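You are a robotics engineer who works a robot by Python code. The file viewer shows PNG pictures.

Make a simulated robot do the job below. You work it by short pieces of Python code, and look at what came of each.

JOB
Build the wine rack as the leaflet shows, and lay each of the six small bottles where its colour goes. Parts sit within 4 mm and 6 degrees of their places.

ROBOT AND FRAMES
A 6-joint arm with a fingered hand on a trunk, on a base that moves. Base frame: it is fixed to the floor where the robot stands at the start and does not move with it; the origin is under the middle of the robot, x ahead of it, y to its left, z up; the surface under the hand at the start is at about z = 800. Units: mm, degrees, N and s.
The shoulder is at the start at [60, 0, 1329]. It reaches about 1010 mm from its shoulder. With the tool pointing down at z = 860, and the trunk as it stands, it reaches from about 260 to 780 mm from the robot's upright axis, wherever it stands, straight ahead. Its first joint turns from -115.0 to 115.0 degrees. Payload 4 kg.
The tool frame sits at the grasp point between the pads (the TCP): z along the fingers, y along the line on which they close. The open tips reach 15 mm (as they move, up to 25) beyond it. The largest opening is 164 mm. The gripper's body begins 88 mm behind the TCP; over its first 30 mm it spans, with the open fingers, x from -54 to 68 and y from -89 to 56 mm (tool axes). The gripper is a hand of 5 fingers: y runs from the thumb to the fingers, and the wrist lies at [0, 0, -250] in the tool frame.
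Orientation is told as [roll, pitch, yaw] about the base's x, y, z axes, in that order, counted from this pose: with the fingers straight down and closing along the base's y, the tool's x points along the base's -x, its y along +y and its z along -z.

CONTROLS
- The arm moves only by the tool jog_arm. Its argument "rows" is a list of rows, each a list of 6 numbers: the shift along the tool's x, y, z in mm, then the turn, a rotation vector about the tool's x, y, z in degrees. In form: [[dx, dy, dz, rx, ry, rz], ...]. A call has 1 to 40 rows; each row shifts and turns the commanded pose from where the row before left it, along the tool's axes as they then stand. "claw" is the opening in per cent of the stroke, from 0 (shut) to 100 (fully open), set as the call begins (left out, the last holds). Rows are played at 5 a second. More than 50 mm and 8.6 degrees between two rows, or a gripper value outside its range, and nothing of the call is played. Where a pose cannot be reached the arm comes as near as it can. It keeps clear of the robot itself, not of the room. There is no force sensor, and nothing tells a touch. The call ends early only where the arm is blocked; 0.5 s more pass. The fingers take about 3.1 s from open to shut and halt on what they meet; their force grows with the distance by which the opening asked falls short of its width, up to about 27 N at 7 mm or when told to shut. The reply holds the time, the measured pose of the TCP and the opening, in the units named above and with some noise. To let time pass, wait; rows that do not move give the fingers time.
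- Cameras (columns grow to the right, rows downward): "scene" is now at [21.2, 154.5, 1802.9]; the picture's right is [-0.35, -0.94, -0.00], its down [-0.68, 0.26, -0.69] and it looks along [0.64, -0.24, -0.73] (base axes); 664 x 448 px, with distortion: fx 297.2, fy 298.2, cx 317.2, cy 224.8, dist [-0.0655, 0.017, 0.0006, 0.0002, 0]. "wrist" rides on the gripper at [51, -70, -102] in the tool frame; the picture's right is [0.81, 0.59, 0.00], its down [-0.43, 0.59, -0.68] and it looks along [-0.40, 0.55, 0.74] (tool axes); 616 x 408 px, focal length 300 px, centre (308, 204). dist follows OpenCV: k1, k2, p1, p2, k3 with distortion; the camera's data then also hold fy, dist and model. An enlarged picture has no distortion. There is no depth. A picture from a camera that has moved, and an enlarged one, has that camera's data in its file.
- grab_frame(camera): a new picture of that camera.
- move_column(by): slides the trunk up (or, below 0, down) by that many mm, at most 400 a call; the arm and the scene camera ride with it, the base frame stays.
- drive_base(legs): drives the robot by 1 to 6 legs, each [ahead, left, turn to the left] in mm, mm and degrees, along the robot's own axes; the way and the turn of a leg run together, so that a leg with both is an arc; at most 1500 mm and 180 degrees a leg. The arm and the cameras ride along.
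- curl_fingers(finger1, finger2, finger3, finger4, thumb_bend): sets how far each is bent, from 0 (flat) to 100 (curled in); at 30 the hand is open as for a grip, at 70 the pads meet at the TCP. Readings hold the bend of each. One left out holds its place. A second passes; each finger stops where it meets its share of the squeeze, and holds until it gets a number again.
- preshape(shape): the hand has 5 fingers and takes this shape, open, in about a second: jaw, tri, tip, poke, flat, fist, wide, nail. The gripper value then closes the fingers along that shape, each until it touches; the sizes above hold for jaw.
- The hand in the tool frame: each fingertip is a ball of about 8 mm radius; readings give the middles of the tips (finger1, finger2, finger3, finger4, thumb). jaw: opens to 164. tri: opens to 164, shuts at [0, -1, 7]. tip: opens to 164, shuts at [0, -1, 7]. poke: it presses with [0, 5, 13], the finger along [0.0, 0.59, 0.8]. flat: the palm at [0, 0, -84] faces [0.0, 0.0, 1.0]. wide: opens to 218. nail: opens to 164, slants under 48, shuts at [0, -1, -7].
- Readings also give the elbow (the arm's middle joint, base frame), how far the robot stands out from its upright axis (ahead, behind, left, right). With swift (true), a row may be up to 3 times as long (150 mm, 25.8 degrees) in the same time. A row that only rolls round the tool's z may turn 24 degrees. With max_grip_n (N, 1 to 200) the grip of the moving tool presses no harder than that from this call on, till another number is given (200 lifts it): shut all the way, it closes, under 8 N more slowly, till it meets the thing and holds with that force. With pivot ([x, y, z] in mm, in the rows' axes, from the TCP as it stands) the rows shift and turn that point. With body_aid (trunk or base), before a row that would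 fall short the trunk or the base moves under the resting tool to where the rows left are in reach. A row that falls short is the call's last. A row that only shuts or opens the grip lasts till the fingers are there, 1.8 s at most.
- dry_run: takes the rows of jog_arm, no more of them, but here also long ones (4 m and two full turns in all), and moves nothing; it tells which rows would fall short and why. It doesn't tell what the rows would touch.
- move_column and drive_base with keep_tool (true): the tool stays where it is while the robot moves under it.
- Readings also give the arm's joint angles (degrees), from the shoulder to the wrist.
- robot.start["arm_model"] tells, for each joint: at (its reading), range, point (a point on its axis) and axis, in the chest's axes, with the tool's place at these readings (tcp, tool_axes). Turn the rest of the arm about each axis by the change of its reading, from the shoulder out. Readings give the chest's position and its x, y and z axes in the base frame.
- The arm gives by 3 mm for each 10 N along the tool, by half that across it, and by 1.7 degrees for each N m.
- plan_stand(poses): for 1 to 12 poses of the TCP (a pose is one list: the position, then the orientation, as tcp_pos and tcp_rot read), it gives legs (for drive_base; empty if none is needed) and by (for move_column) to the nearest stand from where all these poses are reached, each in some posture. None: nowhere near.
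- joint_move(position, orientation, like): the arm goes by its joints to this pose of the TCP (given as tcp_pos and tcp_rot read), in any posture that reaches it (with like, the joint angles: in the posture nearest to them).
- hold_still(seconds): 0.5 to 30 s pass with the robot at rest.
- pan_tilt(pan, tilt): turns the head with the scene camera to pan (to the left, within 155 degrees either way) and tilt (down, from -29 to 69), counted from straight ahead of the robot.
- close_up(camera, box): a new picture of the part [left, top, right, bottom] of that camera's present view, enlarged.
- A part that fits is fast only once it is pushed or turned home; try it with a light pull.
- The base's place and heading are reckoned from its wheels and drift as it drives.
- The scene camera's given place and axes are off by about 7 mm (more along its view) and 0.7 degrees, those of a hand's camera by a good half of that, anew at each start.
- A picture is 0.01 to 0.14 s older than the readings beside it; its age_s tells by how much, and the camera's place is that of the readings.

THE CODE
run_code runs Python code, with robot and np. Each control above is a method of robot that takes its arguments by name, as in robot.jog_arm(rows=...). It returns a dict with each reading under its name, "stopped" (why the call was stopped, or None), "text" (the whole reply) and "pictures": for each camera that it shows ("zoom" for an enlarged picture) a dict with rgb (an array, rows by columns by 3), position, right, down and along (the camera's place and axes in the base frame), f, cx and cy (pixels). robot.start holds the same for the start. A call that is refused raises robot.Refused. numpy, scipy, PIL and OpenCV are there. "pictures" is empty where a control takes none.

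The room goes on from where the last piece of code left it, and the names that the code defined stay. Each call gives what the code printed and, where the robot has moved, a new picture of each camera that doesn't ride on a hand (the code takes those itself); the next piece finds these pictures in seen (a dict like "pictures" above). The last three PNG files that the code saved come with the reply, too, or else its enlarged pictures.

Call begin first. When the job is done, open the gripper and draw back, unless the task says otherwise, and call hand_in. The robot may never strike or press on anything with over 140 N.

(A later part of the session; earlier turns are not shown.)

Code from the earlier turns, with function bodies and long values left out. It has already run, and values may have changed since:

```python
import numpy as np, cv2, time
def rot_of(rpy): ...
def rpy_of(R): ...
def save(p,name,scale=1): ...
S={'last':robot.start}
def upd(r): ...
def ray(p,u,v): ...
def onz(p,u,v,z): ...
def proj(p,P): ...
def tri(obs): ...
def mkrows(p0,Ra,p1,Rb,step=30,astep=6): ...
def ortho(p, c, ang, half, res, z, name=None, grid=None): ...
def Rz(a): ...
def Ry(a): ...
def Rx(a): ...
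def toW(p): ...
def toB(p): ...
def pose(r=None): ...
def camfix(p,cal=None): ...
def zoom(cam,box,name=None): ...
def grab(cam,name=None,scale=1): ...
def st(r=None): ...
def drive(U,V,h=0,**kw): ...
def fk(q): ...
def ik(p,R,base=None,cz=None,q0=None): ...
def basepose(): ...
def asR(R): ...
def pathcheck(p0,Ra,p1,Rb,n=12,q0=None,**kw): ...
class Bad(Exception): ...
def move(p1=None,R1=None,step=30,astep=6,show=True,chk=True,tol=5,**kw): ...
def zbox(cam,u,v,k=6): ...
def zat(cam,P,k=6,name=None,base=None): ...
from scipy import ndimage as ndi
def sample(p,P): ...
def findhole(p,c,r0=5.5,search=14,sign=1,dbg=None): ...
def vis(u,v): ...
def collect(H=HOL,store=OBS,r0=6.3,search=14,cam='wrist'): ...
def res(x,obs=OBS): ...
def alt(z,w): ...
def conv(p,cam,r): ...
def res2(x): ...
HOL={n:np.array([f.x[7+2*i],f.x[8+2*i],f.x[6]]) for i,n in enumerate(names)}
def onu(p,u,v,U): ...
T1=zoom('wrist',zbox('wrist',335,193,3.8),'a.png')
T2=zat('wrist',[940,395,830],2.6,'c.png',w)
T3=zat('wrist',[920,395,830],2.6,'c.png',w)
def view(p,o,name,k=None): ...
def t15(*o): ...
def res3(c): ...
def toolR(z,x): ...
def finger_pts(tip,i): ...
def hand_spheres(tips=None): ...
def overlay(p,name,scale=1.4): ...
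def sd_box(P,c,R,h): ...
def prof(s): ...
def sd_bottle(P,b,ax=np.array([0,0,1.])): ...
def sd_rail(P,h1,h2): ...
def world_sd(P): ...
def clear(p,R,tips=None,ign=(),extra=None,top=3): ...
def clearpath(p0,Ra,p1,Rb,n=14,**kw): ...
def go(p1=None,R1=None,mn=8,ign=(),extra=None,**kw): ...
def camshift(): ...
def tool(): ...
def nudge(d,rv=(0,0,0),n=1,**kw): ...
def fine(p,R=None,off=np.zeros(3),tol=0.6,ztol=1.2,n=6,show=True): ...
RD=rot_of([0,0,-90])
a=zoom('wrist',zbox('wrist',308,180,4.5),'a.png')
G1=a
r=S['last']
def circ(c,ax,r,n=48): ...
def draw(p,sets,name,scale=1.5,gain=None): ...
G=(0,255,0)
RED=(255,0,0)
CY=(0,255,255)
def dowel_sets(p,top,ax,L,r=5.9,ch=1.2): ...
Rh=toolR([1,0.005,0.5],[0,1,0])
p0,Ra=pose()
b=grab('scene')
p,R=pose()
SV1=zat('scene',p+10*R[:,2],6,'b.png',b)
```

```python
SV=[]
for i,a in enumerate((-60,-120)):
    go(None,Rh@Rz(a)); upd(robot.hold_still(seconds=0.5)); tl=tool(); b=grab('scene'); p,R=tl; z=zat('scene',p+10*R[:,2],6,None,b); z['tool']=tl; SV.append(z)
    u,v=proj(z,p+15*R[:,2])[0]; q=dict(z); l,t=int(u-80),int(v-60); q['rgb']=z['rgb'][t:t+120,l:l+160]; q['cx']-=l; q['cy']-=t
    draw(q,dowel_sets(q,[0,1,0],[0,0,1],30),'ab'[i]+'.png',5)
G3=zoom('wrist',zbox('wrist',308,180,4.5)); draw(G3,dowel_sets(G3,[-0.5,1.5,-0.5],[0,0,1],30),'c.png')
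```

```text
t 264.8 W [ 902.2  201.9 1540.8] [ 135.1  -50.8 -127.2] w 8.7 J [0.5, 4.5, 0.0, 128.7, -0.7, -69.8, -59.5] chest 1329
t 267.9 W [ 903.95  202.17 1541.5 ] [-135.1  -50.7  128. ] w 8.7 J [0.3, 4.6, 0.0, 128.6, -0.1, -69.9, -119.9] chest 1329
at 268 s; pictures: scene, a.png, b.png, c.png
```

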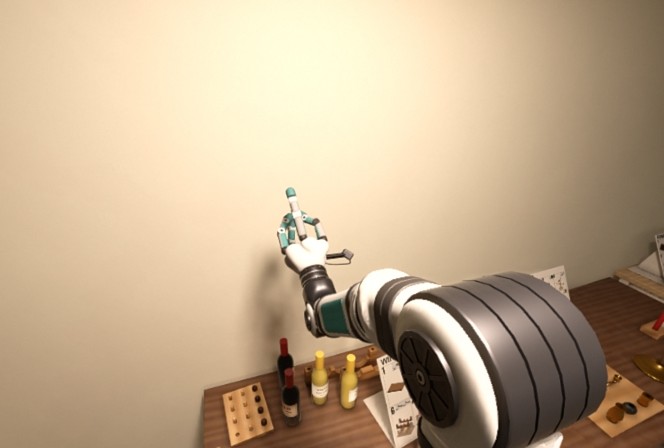

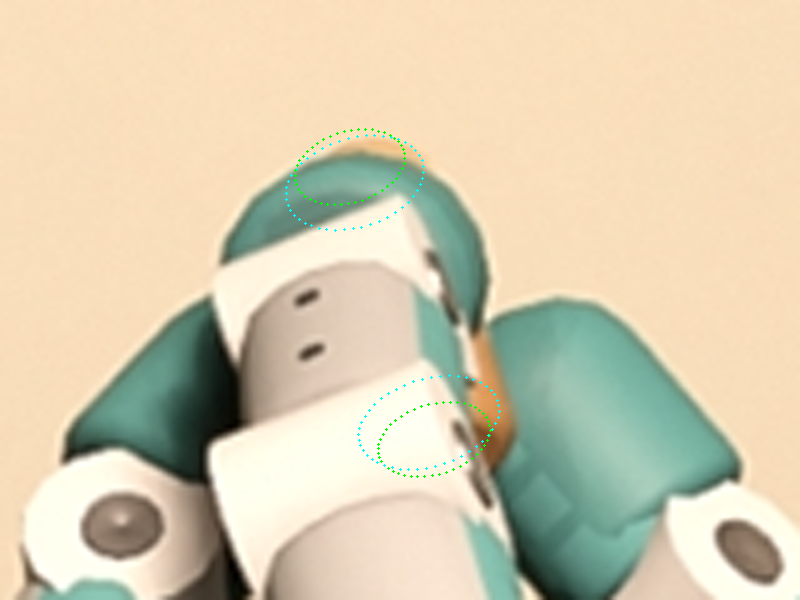

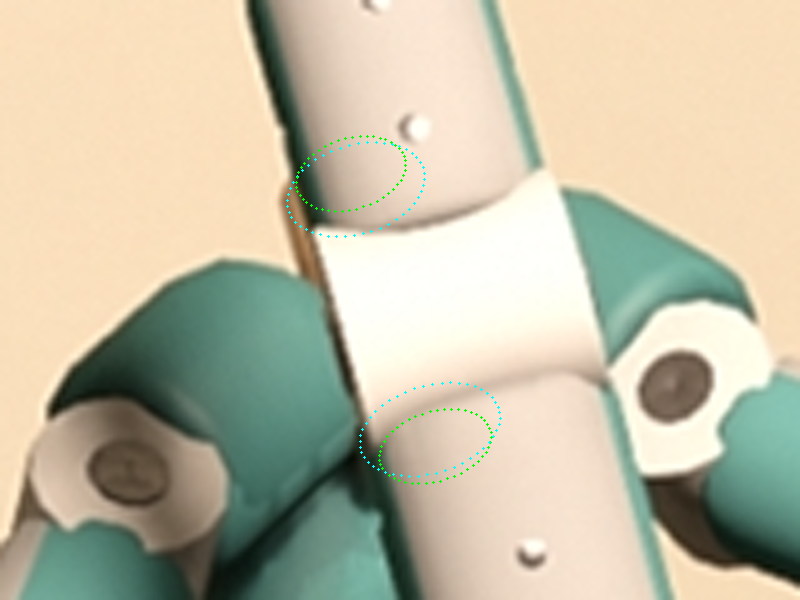

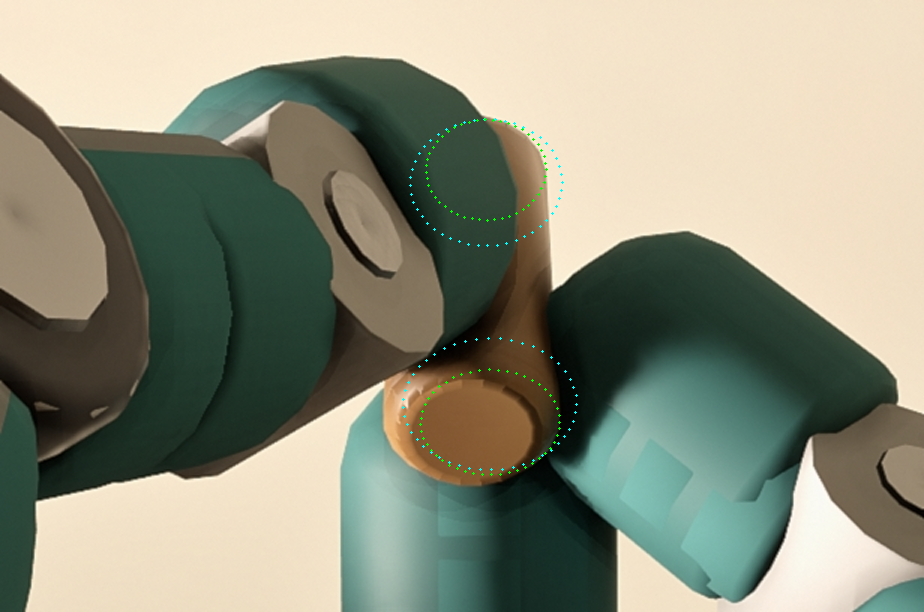

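```python
go(None,Rh); go([780,203,1250],RD); upd(robot.pan_tilt(pan=-5,tilt=58))
DL=30.
def fit_dowel(p,z0=0.0,x0=(0,0.5),r=5.95,ch=1.2,dbg=None):
    t,R=p['tool']; im=p['rgb'].astype(np.float32); 
    f=ndi.gaussian_filter((im[...,0]-im[...,1])/(im.sum(-1)+15),1.0)   # wood>0, green<0
    th=np.radians(np.arange(40,215,3.)); x=np.array(x0,float)
    def ring(x,rr,zz): return t+np.stack([x[0]+rr*np.cos(th),x[1]+rr*np.sin(th),np.full_like(th,zz)],1)@R.T
    def S_(P): uv=proj(p,P); return ndi.map_coordinates(f,[uv[:,1]-.5,uv[:,0]-.5],order=1)
    def score(x): return np.clip(np.maximum(S_(ring(x,r-0.35,z0+1.5)),-.05),-.05,0.1).mean()-np.clip(S_(ring(x,r+0.35,z0+1.5)),-0.1,0.1).mean()
    for w,s in ((4,0.4),(0.5,0.1)):
        g=np.arange(-w,w+1e-6,s); c=[(score(x+[a,b]),a,b) for a in g for b in g]; m=max(c); x=x+m[1:]
    if dbg: draw(p,dowel_sets(p,[x[0],x[1],z0],[0,0,1],DL,r),dbg,gain=0.7)
    return x,m[0]
def grip_pic(): return zoom('wrist',zbox('wrist',308,172,4.0))
h=HOL['B']; go(h+[0,0,200],RD); go(h+[0,0,DL+32],RD); fine(h+[0,0,DL+30],RD)
z=grip_pic(); x,s=fit_dowel(z,-0.5,dbg='a.png'); print(x,s)
hh=findhole(zat('wrist',h,5),h,6.37,4,dbg='b.png'); print(hh['c'],hh['r'],hh['q'])
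```

```text
t 272.9 W [ 902.8   202.51 1541.5 ] [116.6  -0.3 -90. ] w 8.6 J [0.3, 4.5, 0.0, 128.7, 0.0, -69.9, -0.2] chest 1329
t 277.4 W [ 779.35  203.43 1248.2 ] [ -0.3   0.3 -90.1] w 9.2 J [0.1, 12.9, 0.0, 106.3, 0.4, 61.0, 0.0] chest 1329
t 281.9 W [ 754.53  343.24 1023.7 ] [  0.    0.2 -89.9] w 8.5 J [-16.6, 35.0, 0.0, 112.8, 0.4, 31.9, 16.6] chest 1330
t 283.4 W [748.95 346.7  880.5 ] [  0.3   0.  -89.8] w 7.9 J [-17.5, 54.5, 0.0, 106.5, -0.2, 18.6, 18.0] chest 1330
fine 6 at [751.86 342.08 880.34] err [ 0.94 -1.14 -0.66] rot [ -0.2    0.01 -89.9 ]
[-2.1  1.7] 0.196969
[750.71 341.92 820.99] 6.377282731459797 0.8416666666666667
at 288 s; pictures: scene, a.png, b.png
```

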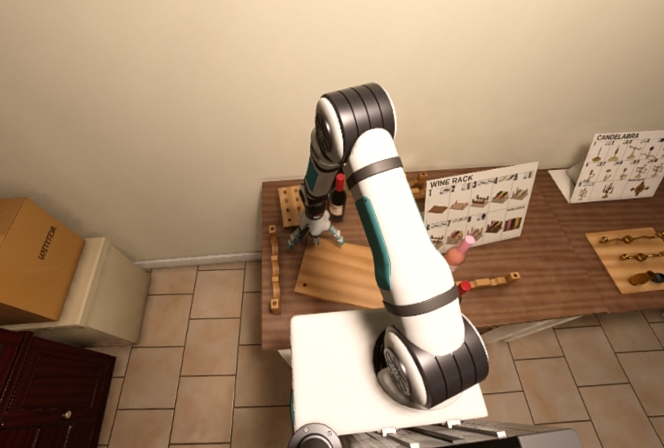

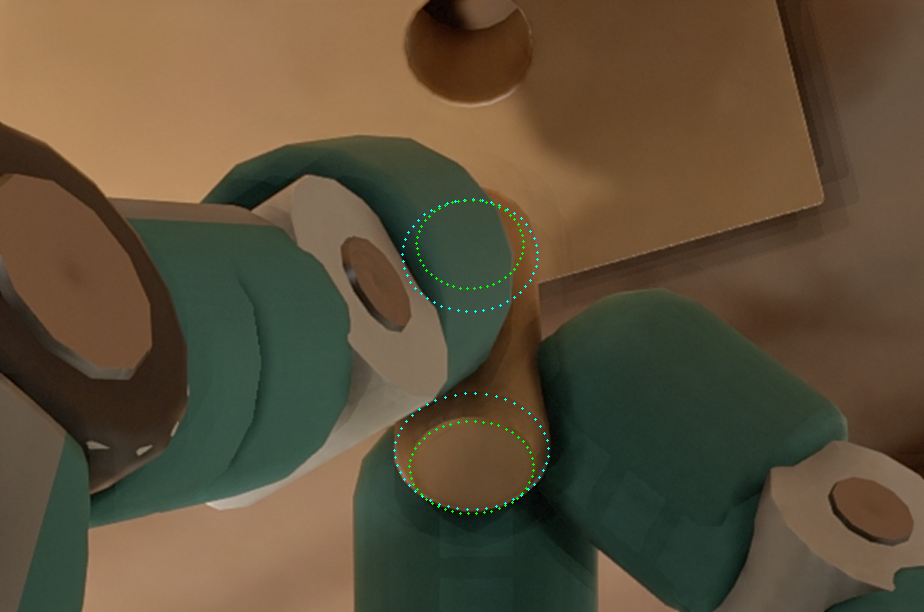

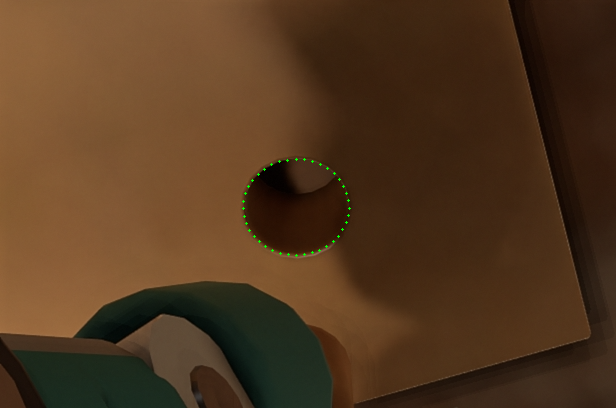

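```python
off=np.array([-1.6,1.0,29.5])
def ins_pic(h,off,name,L=30.):
    z=grip_pic(); t,R=z['tool']; bot=t+R@off
    draw(z,dowel_sets(z,off-[0,0,L],[0,0,1],L)+[(circ(h,[0,0,1],6.37),RED)],name,gain=0.7); print('bottom-hole',bot-h); return z
def to(p,R,off,step=8,**kw):
    R=asR(R); move(np.array(p)-R@off,R,step=step,show=False); return fine(p,R,off,**kw)
h=np.array([750.75,342.8,821.])
to(h+[0,0,12],RD,off); ins_pic(h,off,'a.png')
to(h+[0,0,4],RD,off); ins_pic(h,off,'b.png')
```

```text
fine 2 at [750.93 342.35 833.12] err [ 0.18 -0.45  0.12] rot [  0.12  -0.18 -89.84]
bottom-hole [ 0.18 -0.45 12.12]
fine 0 at [750.51 342.8  825.31] err [-0.24  0.    0.31] rot [  0.13  -0.18 -89.84]
bottom-hole [-0.24  0.    4.31]
at 291 s; pictures: scene, a.png, b.png
```

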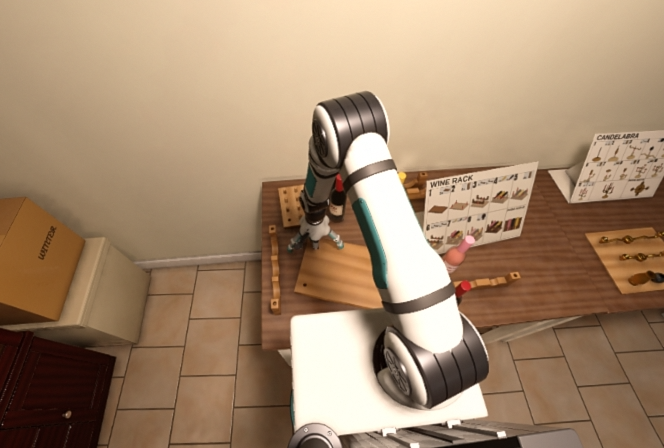

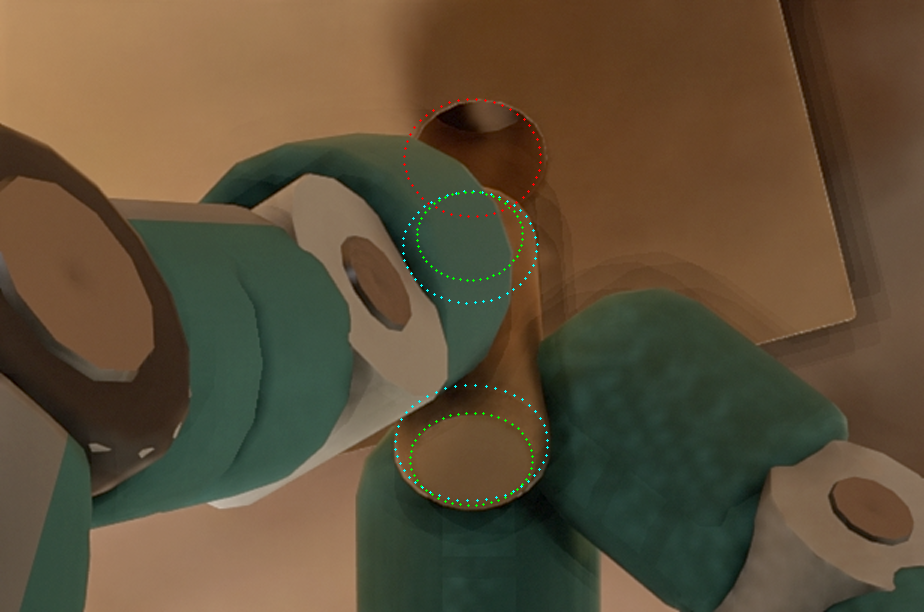

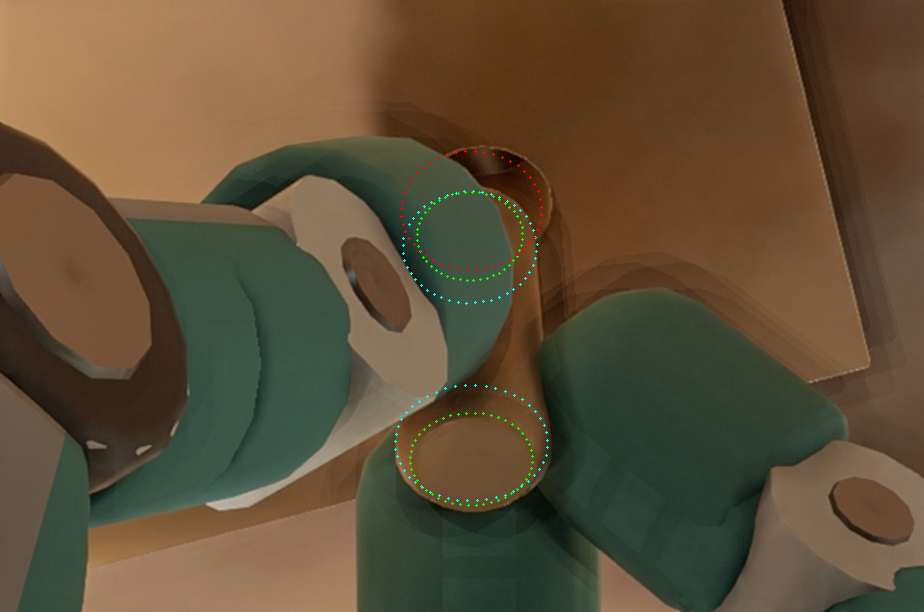

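```python
def descend(h,off,R,zs,gain=0.6):
    for dz in zs:
        t,Rt=tool(); e=h+[0,0,dz]-(t+Rt@off); e[:2]*=gain; nudge(e,n=max(1,int(abs(e[2])/2)))
        t,Rt=tool(); print('  dz',dz,'bottom-hole',t+Rt@off-h,'w',S['last']['grip_width'])
h=np.array([751.2,343.4,821.])
descend(h,off,RD,[1.5,-2,-5]); ins_pic(h,off,'a.png')
```

```text
dz 1.5 bottom-hole [-0.87 -1.06 -0.18] w 8.6
  dz -2 bottom-hole [ 0.16 -1.85 -2.23] w 8.2
  dz -5 bottom-hole [ 1.23  0.55 -3.65] w 8.3
bottom-hole [ 1.23  0.55 -3.65]
at 293 s; pictures: scene, a.png
```

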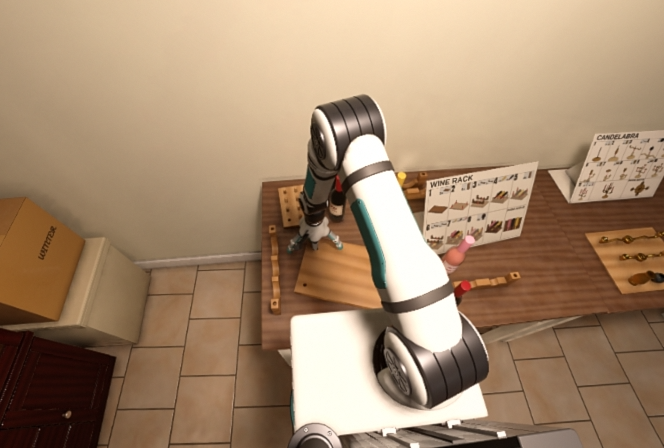

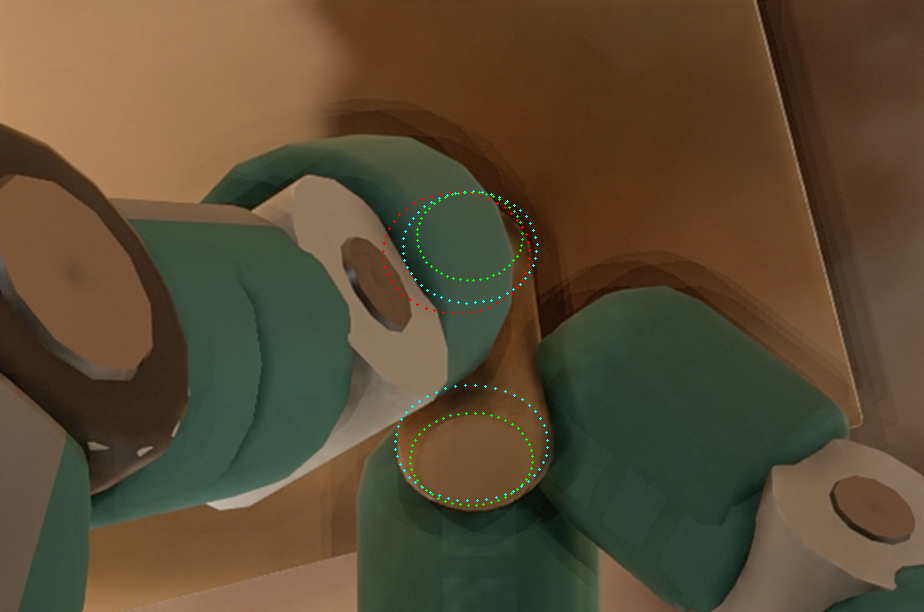

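```python
h=np.array([750.9,343.0,821.])
descend(h,off,RD,[-8,-11,-13.5],0.4); ins_pic(h,off,'a.png')
descend(h,off,RD,[-15.5,-17],0.3); ins_pic(h,off,'b.png'); print(S['last']['fingertips'])
```

```text
dz -8 bottom-hole [ 0.2  -0.4  -7.95] w 8.1
  dz -11 bottom-hole [ -0.25  -0.91 -11.93] w 8.6
  dz -13.5 bottom-hole [  0.54  -0.48 -12.5 ] w 8.5
bottom-hole [  0.54  -0.48 -12.5 ]
  dz -15.5 bottom-hole [ -0.35   0.53 -13.5 ] w 8.6
  dz -17 bottom-hole [ -0.28   0.69 -13.76] w 9.2
bottom-hole [ -0.28   0.69 -13.76]
[[89.1, -29.2, 4.2], [6.0, 8.6, 6.2], [-6.9, 9.4, 6.1], [-89.0, -29.0, 5.1], [-0.6, -10.3, 5.2]]
at 297 s; pictures: scene, a.png, b.png
```

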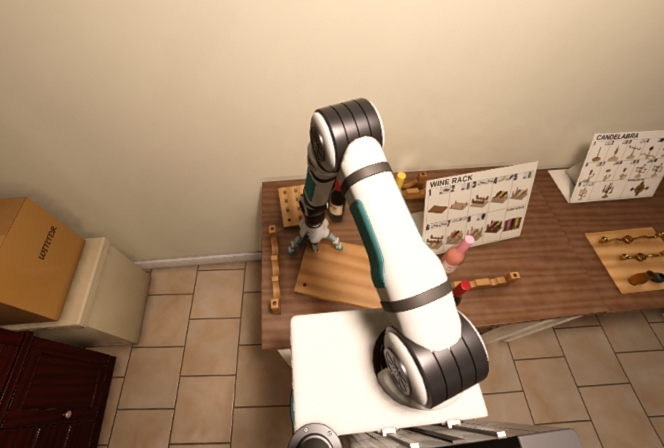

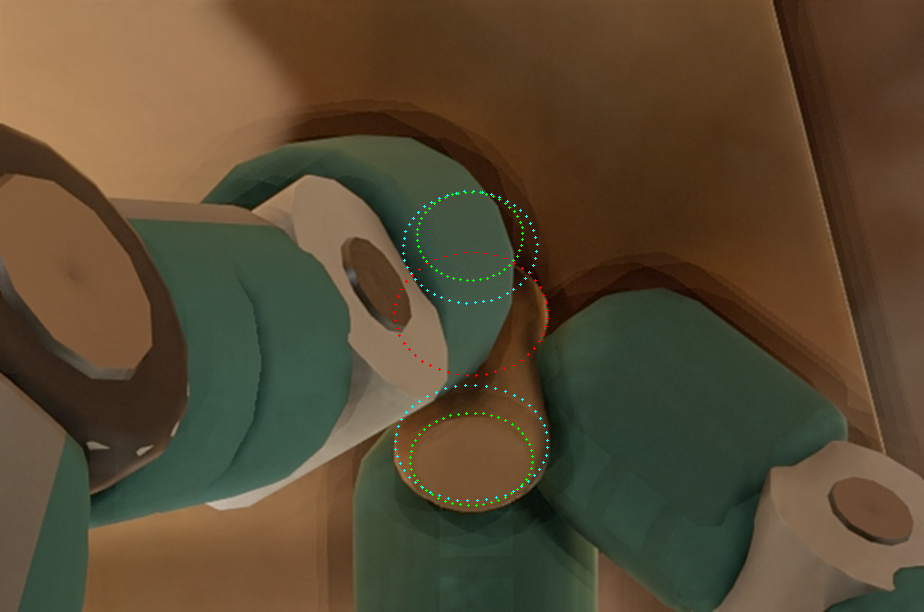

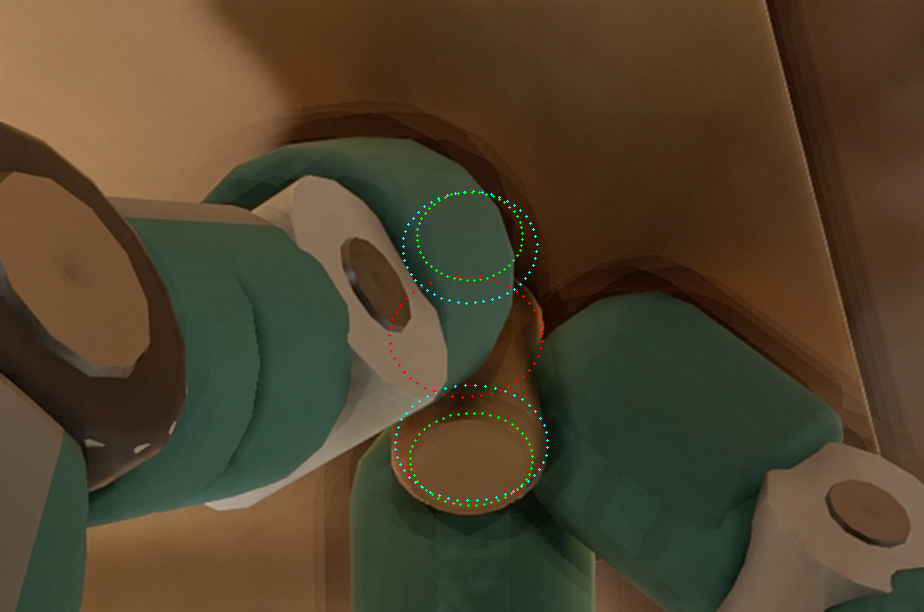

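```python
nudge([0,0,3]); upd(robot.jog_arm(rows=[[0]*6],claw=18)); upd(robot.hold_still(seconds=0.5)); st()
nudge([0,0,35],n=4); fine(h+[0,0,50],RD,n=1)
E1=zat('wrist',h+[0,0,10],6)
def top_sets(h,zt,r=5.95,ch=1.2): return [(circ([h[0],h[1],zt],[0,0,1],r-ch),G),(circ([h[0],h[1],zt-1.5],[0,0,1],r),CY),(circ(h,[0,0,1],6.37),RED)]
draw(E1,top_sets(h,836),'a.png',gain=0.7)
go(h+[-70,0,45],RD); E2=zat('wrist',h+[0,0,10],6); draw(E2,top_sets(h,836),'b.png',gain=0.7)
```

```text
t 299.7 W [749.71 345.29 834.8 ] [  0.2  -0.1 -89.9] w 28.0 J [-17.2, 61.6, 0.0, 102.2, -0.5, 15.9, 17.9] chest 1329
fine 1 at [751.19 343.29 870.46] err [ 0.29  0.29 -0.54] rot [  0.12  -0.21 -90.35]
t 302.7 W [683.07 341.03 865.9 ] [  0.2   0.2 -89.9] w 29.5 J [-19.3, 53.3, 0.0, 116.7, 1.5, 9.7, 18.1] chest 1328
at 303 s; pictures: scene, a.png, b.png
```

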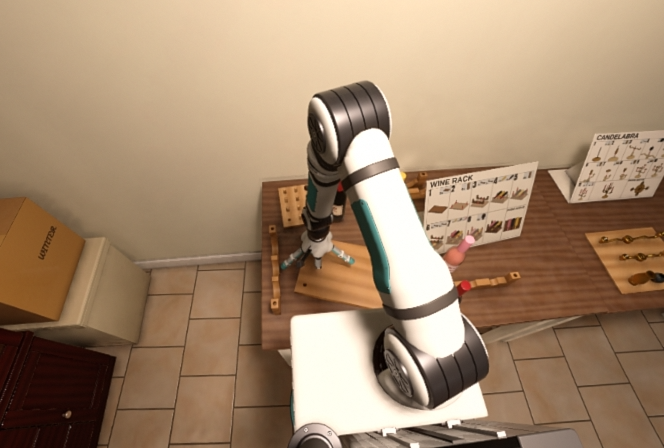

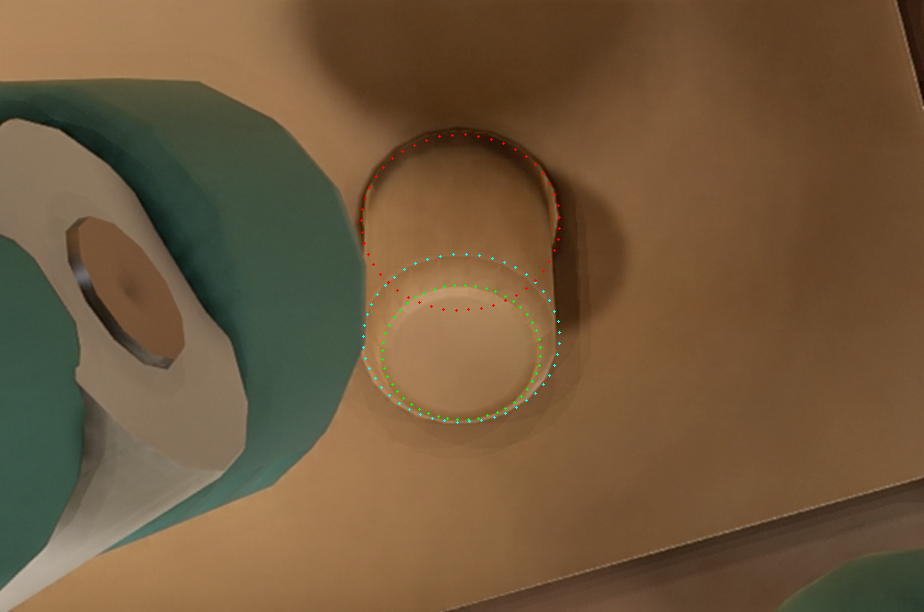

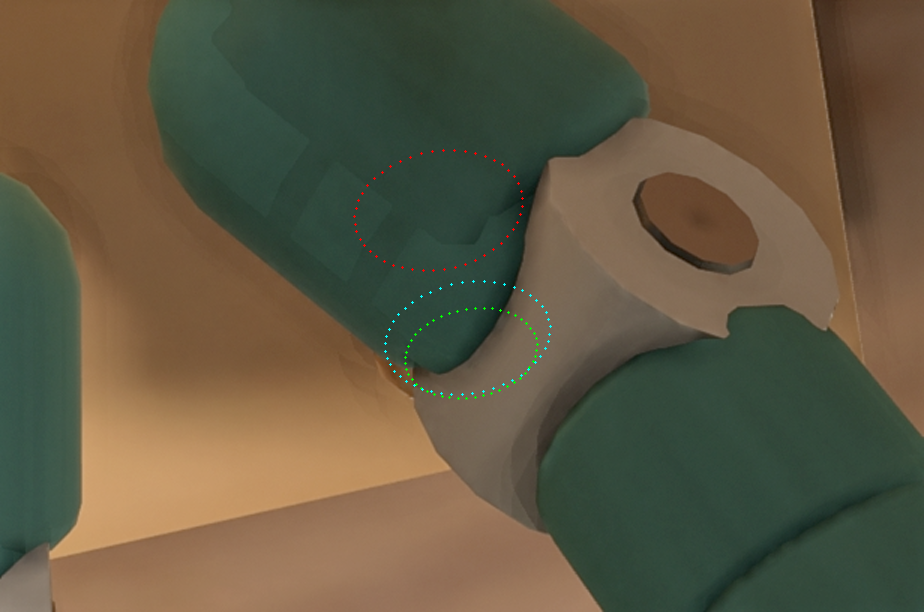

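```python
def grip(c,f=None,wait=0.6):
    kw={} if f is None else {'max_grip_n':f}
    upd(robot.jog_arm(rows=[[0]*6],claw=c,**kw)); r=upd(robot.hold_still(seconds=wait)); return r
O0=np.array([-0.8,0.5,0])
go(h+[0,0,45],RD); to(h+[0,0,19],RD,O0)
r=grip(0,2,3.0); print(r['grip_width'],r['fingertips'])
z=grip_pic(); draw(z,top_sets(h,836.5),'a.png',gain=0.7)
nudge([0,0,7],n=4); st()
z=grip_pic(); draw(z,top_sets(h,836.5),'b.png',gain=0.7); print(S['last']['fingertips'])
```

```text
t 303.9 W [750.97 345.44 866.3 ] [ -0.4   0.3 -90. ] w 29.5 J [-16.8, 56.9, 0.0, 104.6, 1.3, 18.8, 15.8] chest 1328
fine 2 at [750.84 343.17 840.  ] err [-0.06  0.17 -0.  ] rot [ -0.11   0.02 -90.33]
9.8 [[108.2, -34.8, -5.2], [7.1, 9.1, 6.9], [-8.8, 9.6, 7.1], [-108.9, -35.0, -5.8], [-0.5, -13.5, 5.9]]
t 311.8 W [749.42 344.5  847.3 ] [ -0.1   0.  -90.3] w 9.8 J [-17.0, 59.7, 0.0, 103.2, 0.3, 17.0, 17.5] chest 1330
[[108.2, -34.8, -5.2], [7.8, 9.2, 7.1], [-8.8, 9.6, 7.1], [-108.9, -35.0, -5.8], [-0.5, -13.5, 5.9]]
at 312 s; pictures: scene, a.png, b.png
```

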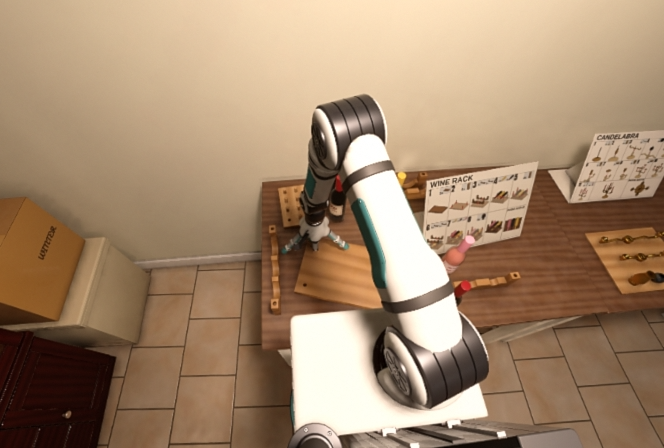

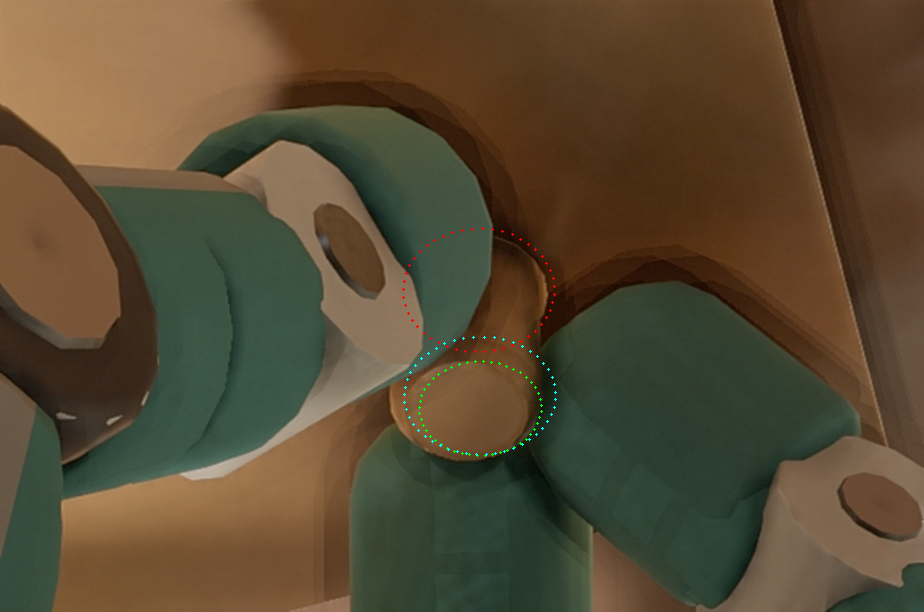

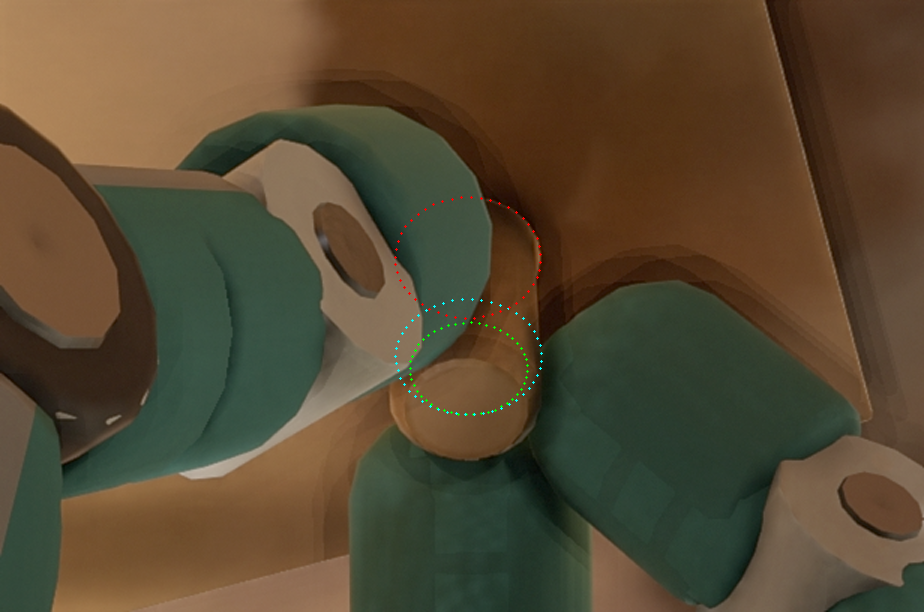

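```python
r=grip(0,20,1.0); print(r['grip_width'])
for i in range(8):
    nudge([0,0,-2]); t,R=tool(); print(i,t,S['last']['grip_width'])
    if i==4: z=grip_pic(); draw(z,top_sets(h,836),'a.png',gain=0.7)
z=grip_pic(); draw(z,top_sets(h,836),'b.png',gain=0.7); print(S['last']['fingertips'])
```

```text
10.0
0 [750.36 344.67 844.63] 9.9
1 [750.4  344.89 842.82] 9.9
2 [750.74 344.67 841.52] 9.9
3 [750.5  343.83 838.91] 9.9
4 [749.41 343.93 838.52] 9.9
5 [749.62 343.93 838.16] 10.0
6 [750.59 344.43 836.85] 10.2
7 [750.75 344.59 836.44] 10.2
[[89.7, -29.3, 4.9], [6.0, 7.5, 6.1], [-7.2, 9.1, 6.0], [-89.0, -29.6, 4.7], [-0.4, -11.0, 5.3]]
at 317 s; pictures: scene, a.png, b.png
```

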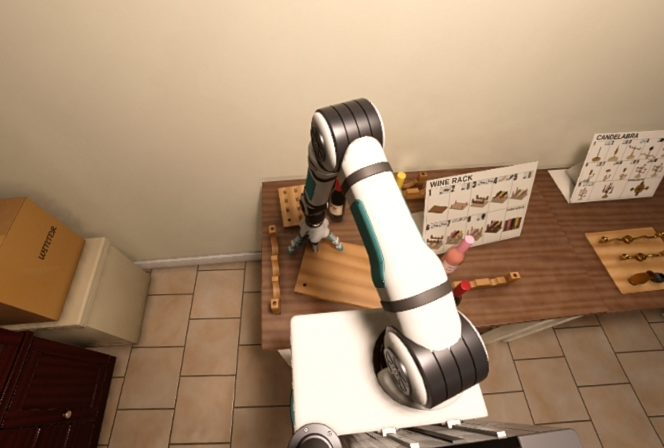

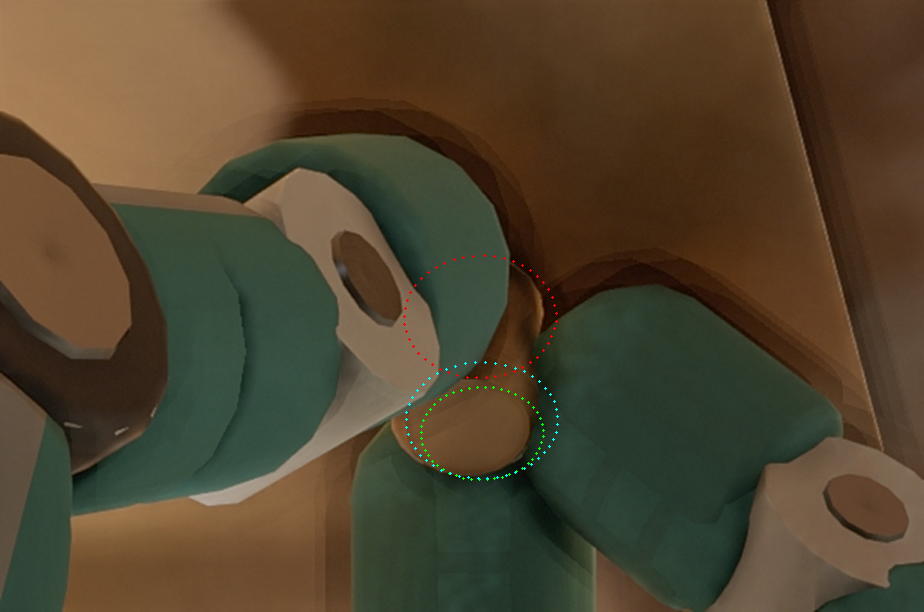

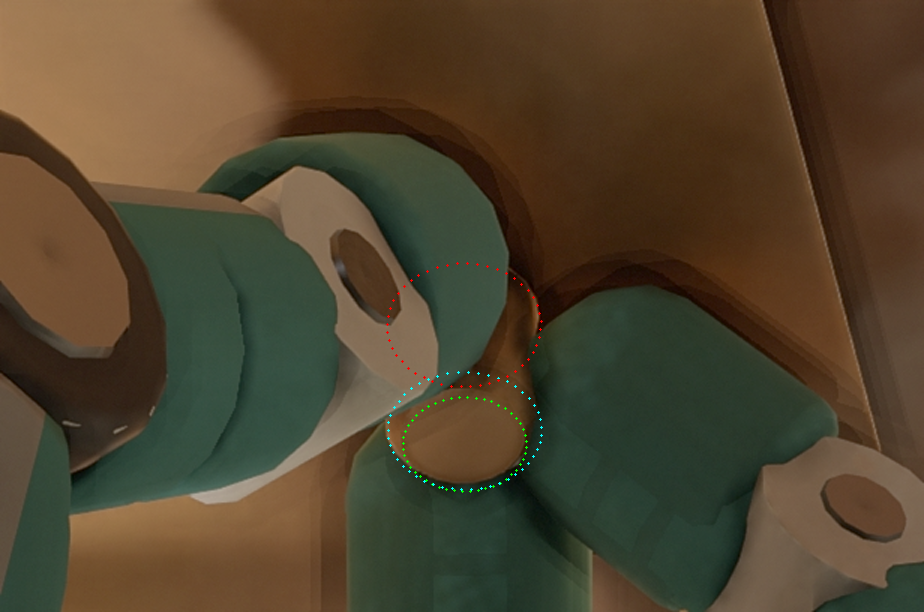

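```python
nudge([0,0,4],n=2); grip(14); to(h+[0,0,17.5],RD,O0)
r=grip(0,2,3.0); print(r['grip_width'],r['fingertips'])
z=grip_pic(); draw(z,top_sets(h,835),'a.png',gain=0.7)
nudge([0,0,7],n=4); st()
z=grip_pic(); draw(z,top_sets(h,835),'b.png',gain=0.7); print(S['last']['fingertips'])
```

```text
fine 6 at [749.54 342.36 838.37] err [-1.36 -0.64 -0.13] rot [ -0.21  -0.03 -89.83]
7.5 [[106.3, -34.3, -4.9], [8.0, 9.6, 7.4], [-7.1, 10.8, 6.2], [-103.5, -34.0, -4.8], [-0.2, -12.3, 7.2]]
t 329.3 W [749.94 345.29 843.6 ] [ -0.1   0.  -89.8] w 7.5 J [-17.0, 60.1, 0.0, 102.9, 0.2, 17.0, 17.1] chest 1328
[[106.3, -34.3, -4.9], [8.0, 9.6, 7.4], [-7.5, 9.6, 7.3], [-103.5, -34.0, -4.8], [-0.2, -12.3, 7.2]]
at 329 s; pictures: scene, a.png, b.png
```

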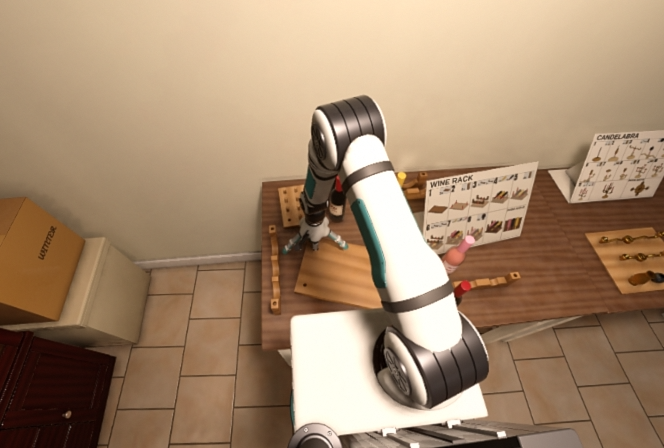

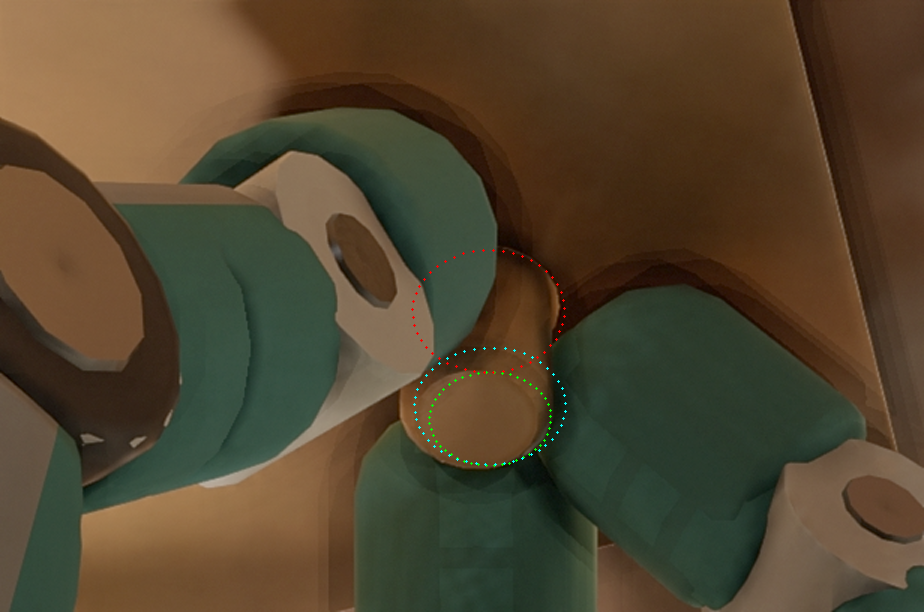

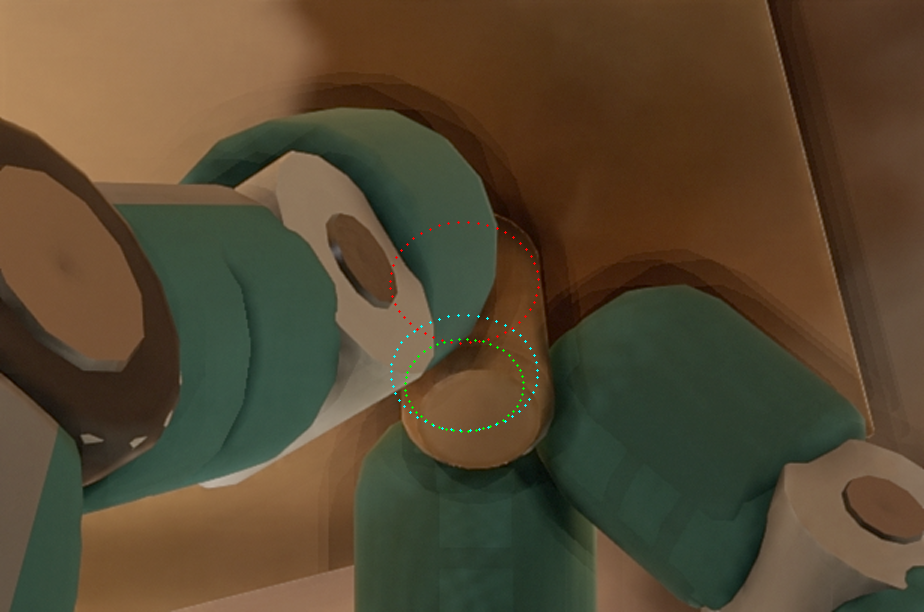

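```python
grip(0,12,0.8); nudge([0,0,-10],n=5); st(); nudge([0,0,2]); grip(18); nudge([0,0,40],n=4)
go(h+[-45,35,70],RD); grip(60,None,1.0)
E1=zat('wrist',h+[0,0,10],6); draw(E1,top_sets(h,836),'a.png',gain=0.7)
go(HOL['A']+[30,-30,110],RD); E2=zat('wrist',HOL['A'],6); hh=findhole(E2,HOL['A'],6.37,4); print(hh['c'])
draw(E2,[(circ(hh['c'],[0,0,1],6.37),RED),(circ(hh['c']-[0,0,15],[0,0,1],6.37),G),(circ(hh['c']-[0,0,20],[0,0,1],6.37),CY)],'b.png',gain=0.7)
```

```text
t 331.9 W [750.62 344.06 838.  ] [  0.    0.  -89.9] w 7.8 J [-16.9, 61.1, 0.0, 102.3, 0.1, 16.5, 17.1] chest 1328
t 337.4 W [707.16 379.29 889.4 ] [ -0.1  -0.1 -90. ] w 29.1 J [-22.8, 51.7, 0.0, 112.0, 0.0, 16.3, 23.1] chest 1329
t 341.3 W [625.6  358.04 931.4 ] [  0.1   0.  -89.9] w 97.4 J [-25.0, 40.3, 0.0, 129.3, 0.1, 10.3, 25.2] chest 1329
[598.28 389.36 820.99]
at 341 s; pictures: scene, a.png, b.png
```

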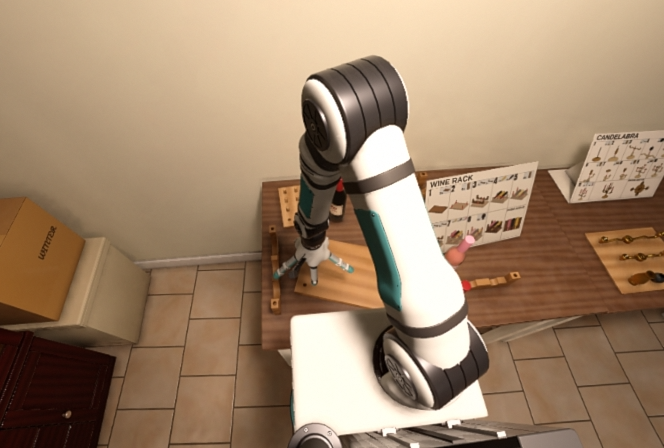

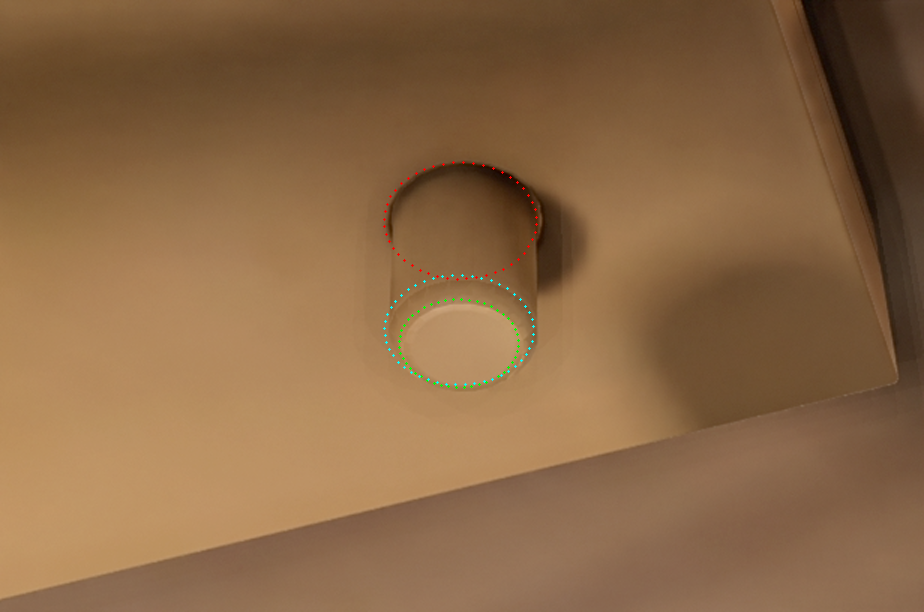

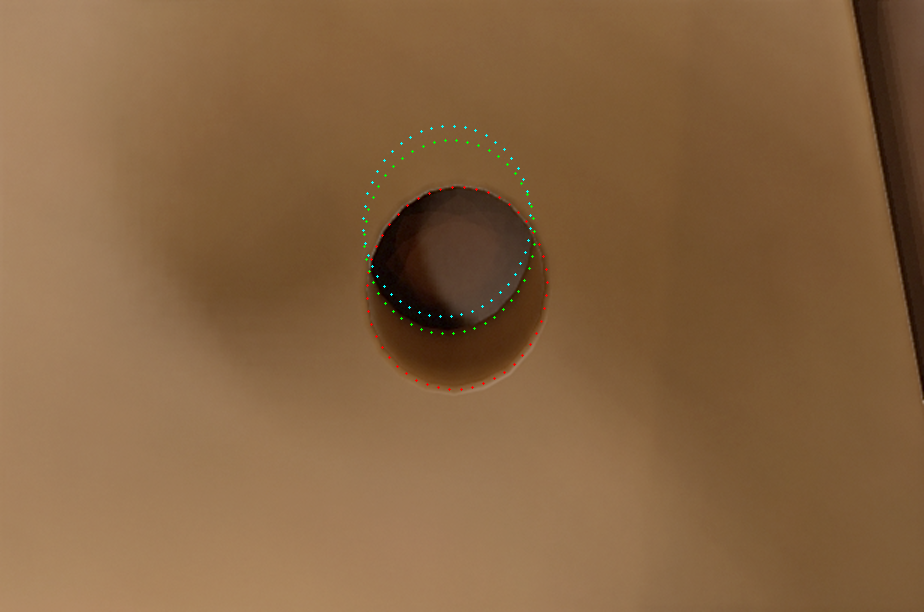

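```python
print('d22',tri([(T1,313,224),(T2,295,177),(T3,300,208)]))
TIPS18=[[113,-36,-11],[13,18,7],[-13,18,7],[-113,-36,-11],[0,-22,7]]
for dd in ([870.4,390.6,838],[914,395,838],[909.9,438.9,838],[953.7,443.3,838]):
    print(dd,[(y,clear(dd,[0,0,y],TIPS18,ign=('tray','table'),top=1),round(ik(dd,rot_of([0,0,y]))[1])) for y in (-60,-75,-90,-105,-120)])
def pick_dowel(d,yaw=-90,zg=1.5,f=14,name='a.png'):
    R=rot_of([0,0,yaw]); d=np.array(d,float)
    grip(18,None,0.5)
    p=pose()[0]; go([p[0],p[1],max(p[2],960)]); go([770,410,max(p[2],960)],R,show=False); go(d+[0,0,100],R,show=False); go(d+[0,0,30],R,mn=5,show=False)
    to(d+[0,0,14],R,O0,tol=0.8,n=3,show=False)
    z=zat('wrist',d-[0,0,8],5); draw(z,top_sets(d-[0,0,21],d[2])[:2],name,scale=1,gain=0.7)
    t,Rt=to(d+[0,0,zg],R,O0,step=5,tol=0.7,ztol=0.8,n=4)
    r=grip(0,f,1.0); t,Rt=tool(); z0=t[2]-d[2]; print('width',r['grip_width'],'z0',z0)
    nudge([0,0,24],n=8); nudge([0,0,40],n=3)
    return z0
def hover(h,z0,yaw=-90,L=30.,via=None,names='bc',r0=6.37):
    R=rot_of([0,0,yaw]); h=np.array(h,float); zs=max(960,h[2]+110)
    p=pose()[0]; go([p[0],p[1],zs],show=False); go([770,410,zs],show=False)
    for v in via or []: go([v[0],v[1],zs],R,show=False)
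    go([h[0],h[1],zs],R,show=False); go(h+[0,0,L+32],R,show=False); fine(h+[0,0,L+30],R,n=1,show=False)
    hh=findhole(zat('wrist',h,5),h,r0,4); print('hole',hh['c'],hh['r'],hh['q'])
    if hh['q']>0.7: h=(h+hh['c'])/2
    z=grip_pic(); x,s=fit_dowel(z,z0); print('dowel',x,s); off=np.array([x[0],x[1],z0+L])
    to(h+[0,0,13],R,off,n=2,show=False); to(h+[0,0,5],R,off); ins_pic(h,off,names[0]+'.png',L)
    return h,off,R
z0=pick_dowel([909.9,438.9,837]); h,off,R=hover(HOL['C'],z0,via=[(680,250)])
```

```text
d22 (array([914.1 , 394.99, 837.97]), [0.3951147496134179, 0.2761408069300001, 0.353457891722148])
[870.4, 390.6, 838] [(-60, [(-5.7, 'R1')], 47), (-75, [(-9.2, 'R1')], 47), (-90, [(16.3, 'R1')], 47), (-105, [(39.0, 'plate')], 47), (-120, [(21.5, 'plate')], 47)]
[914, 395, 838] [(-60, [(11.2, 'L1')], 39), (-75, [(3.8, 'R1')], 39), (-90, [(-2.9, 'R1')], 39), (-105, [(18.5, 'R1')], 39), (-120, [(48.4, 'R1')], 39)]
[909.9, 438.9, 838] [(-60, [(13.7, 'L1')], 37), (-75, [(39.7, 'R1')], 37), (-90, [(41.2, 'R1')], 37), (-105, [(43.5, 'L1')], 37), (-120, [(35.7, 'plate')], 37)]
[953.7, 443.3, 838] [(-60, [(54.1, 'L1')], 19), (-75, [(66.2, 'R1')], 19), (-90, [(54.0, 'R1')], 19), (-105, [(59.3, 'R1')], 19), (-120, [(64.1, 'wall')], 19)]
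t 344.7 W [624.82 359.   959.6 ] [  0.2   0.  -89.9] w 29.5 J [-25.1, 35.4, 0.0, 131.1, 0.1, 13.4, 25.3] chest 1329
fine 2 at [910.02 438.7  837.93] err [ 0.12 -0.2  -0.57] rot [ -0.11  -0.02 -89.91]
width 8.9 z0 2.201597471163268
hole [671.43  84.84 820.99] 6.264929556139319 0.9666666666666667
dowel [-3.7  2.3] 0.18518162
fine 4 at [671.66  84.62 825.72] err [ 0.26 -0.29 -0.27] rot [  0.11   0.11 -90.18]
bottom-hole [ 0.26 -0.29  4.73]
at 373 s; pictures: scene, a.png, b.png
```

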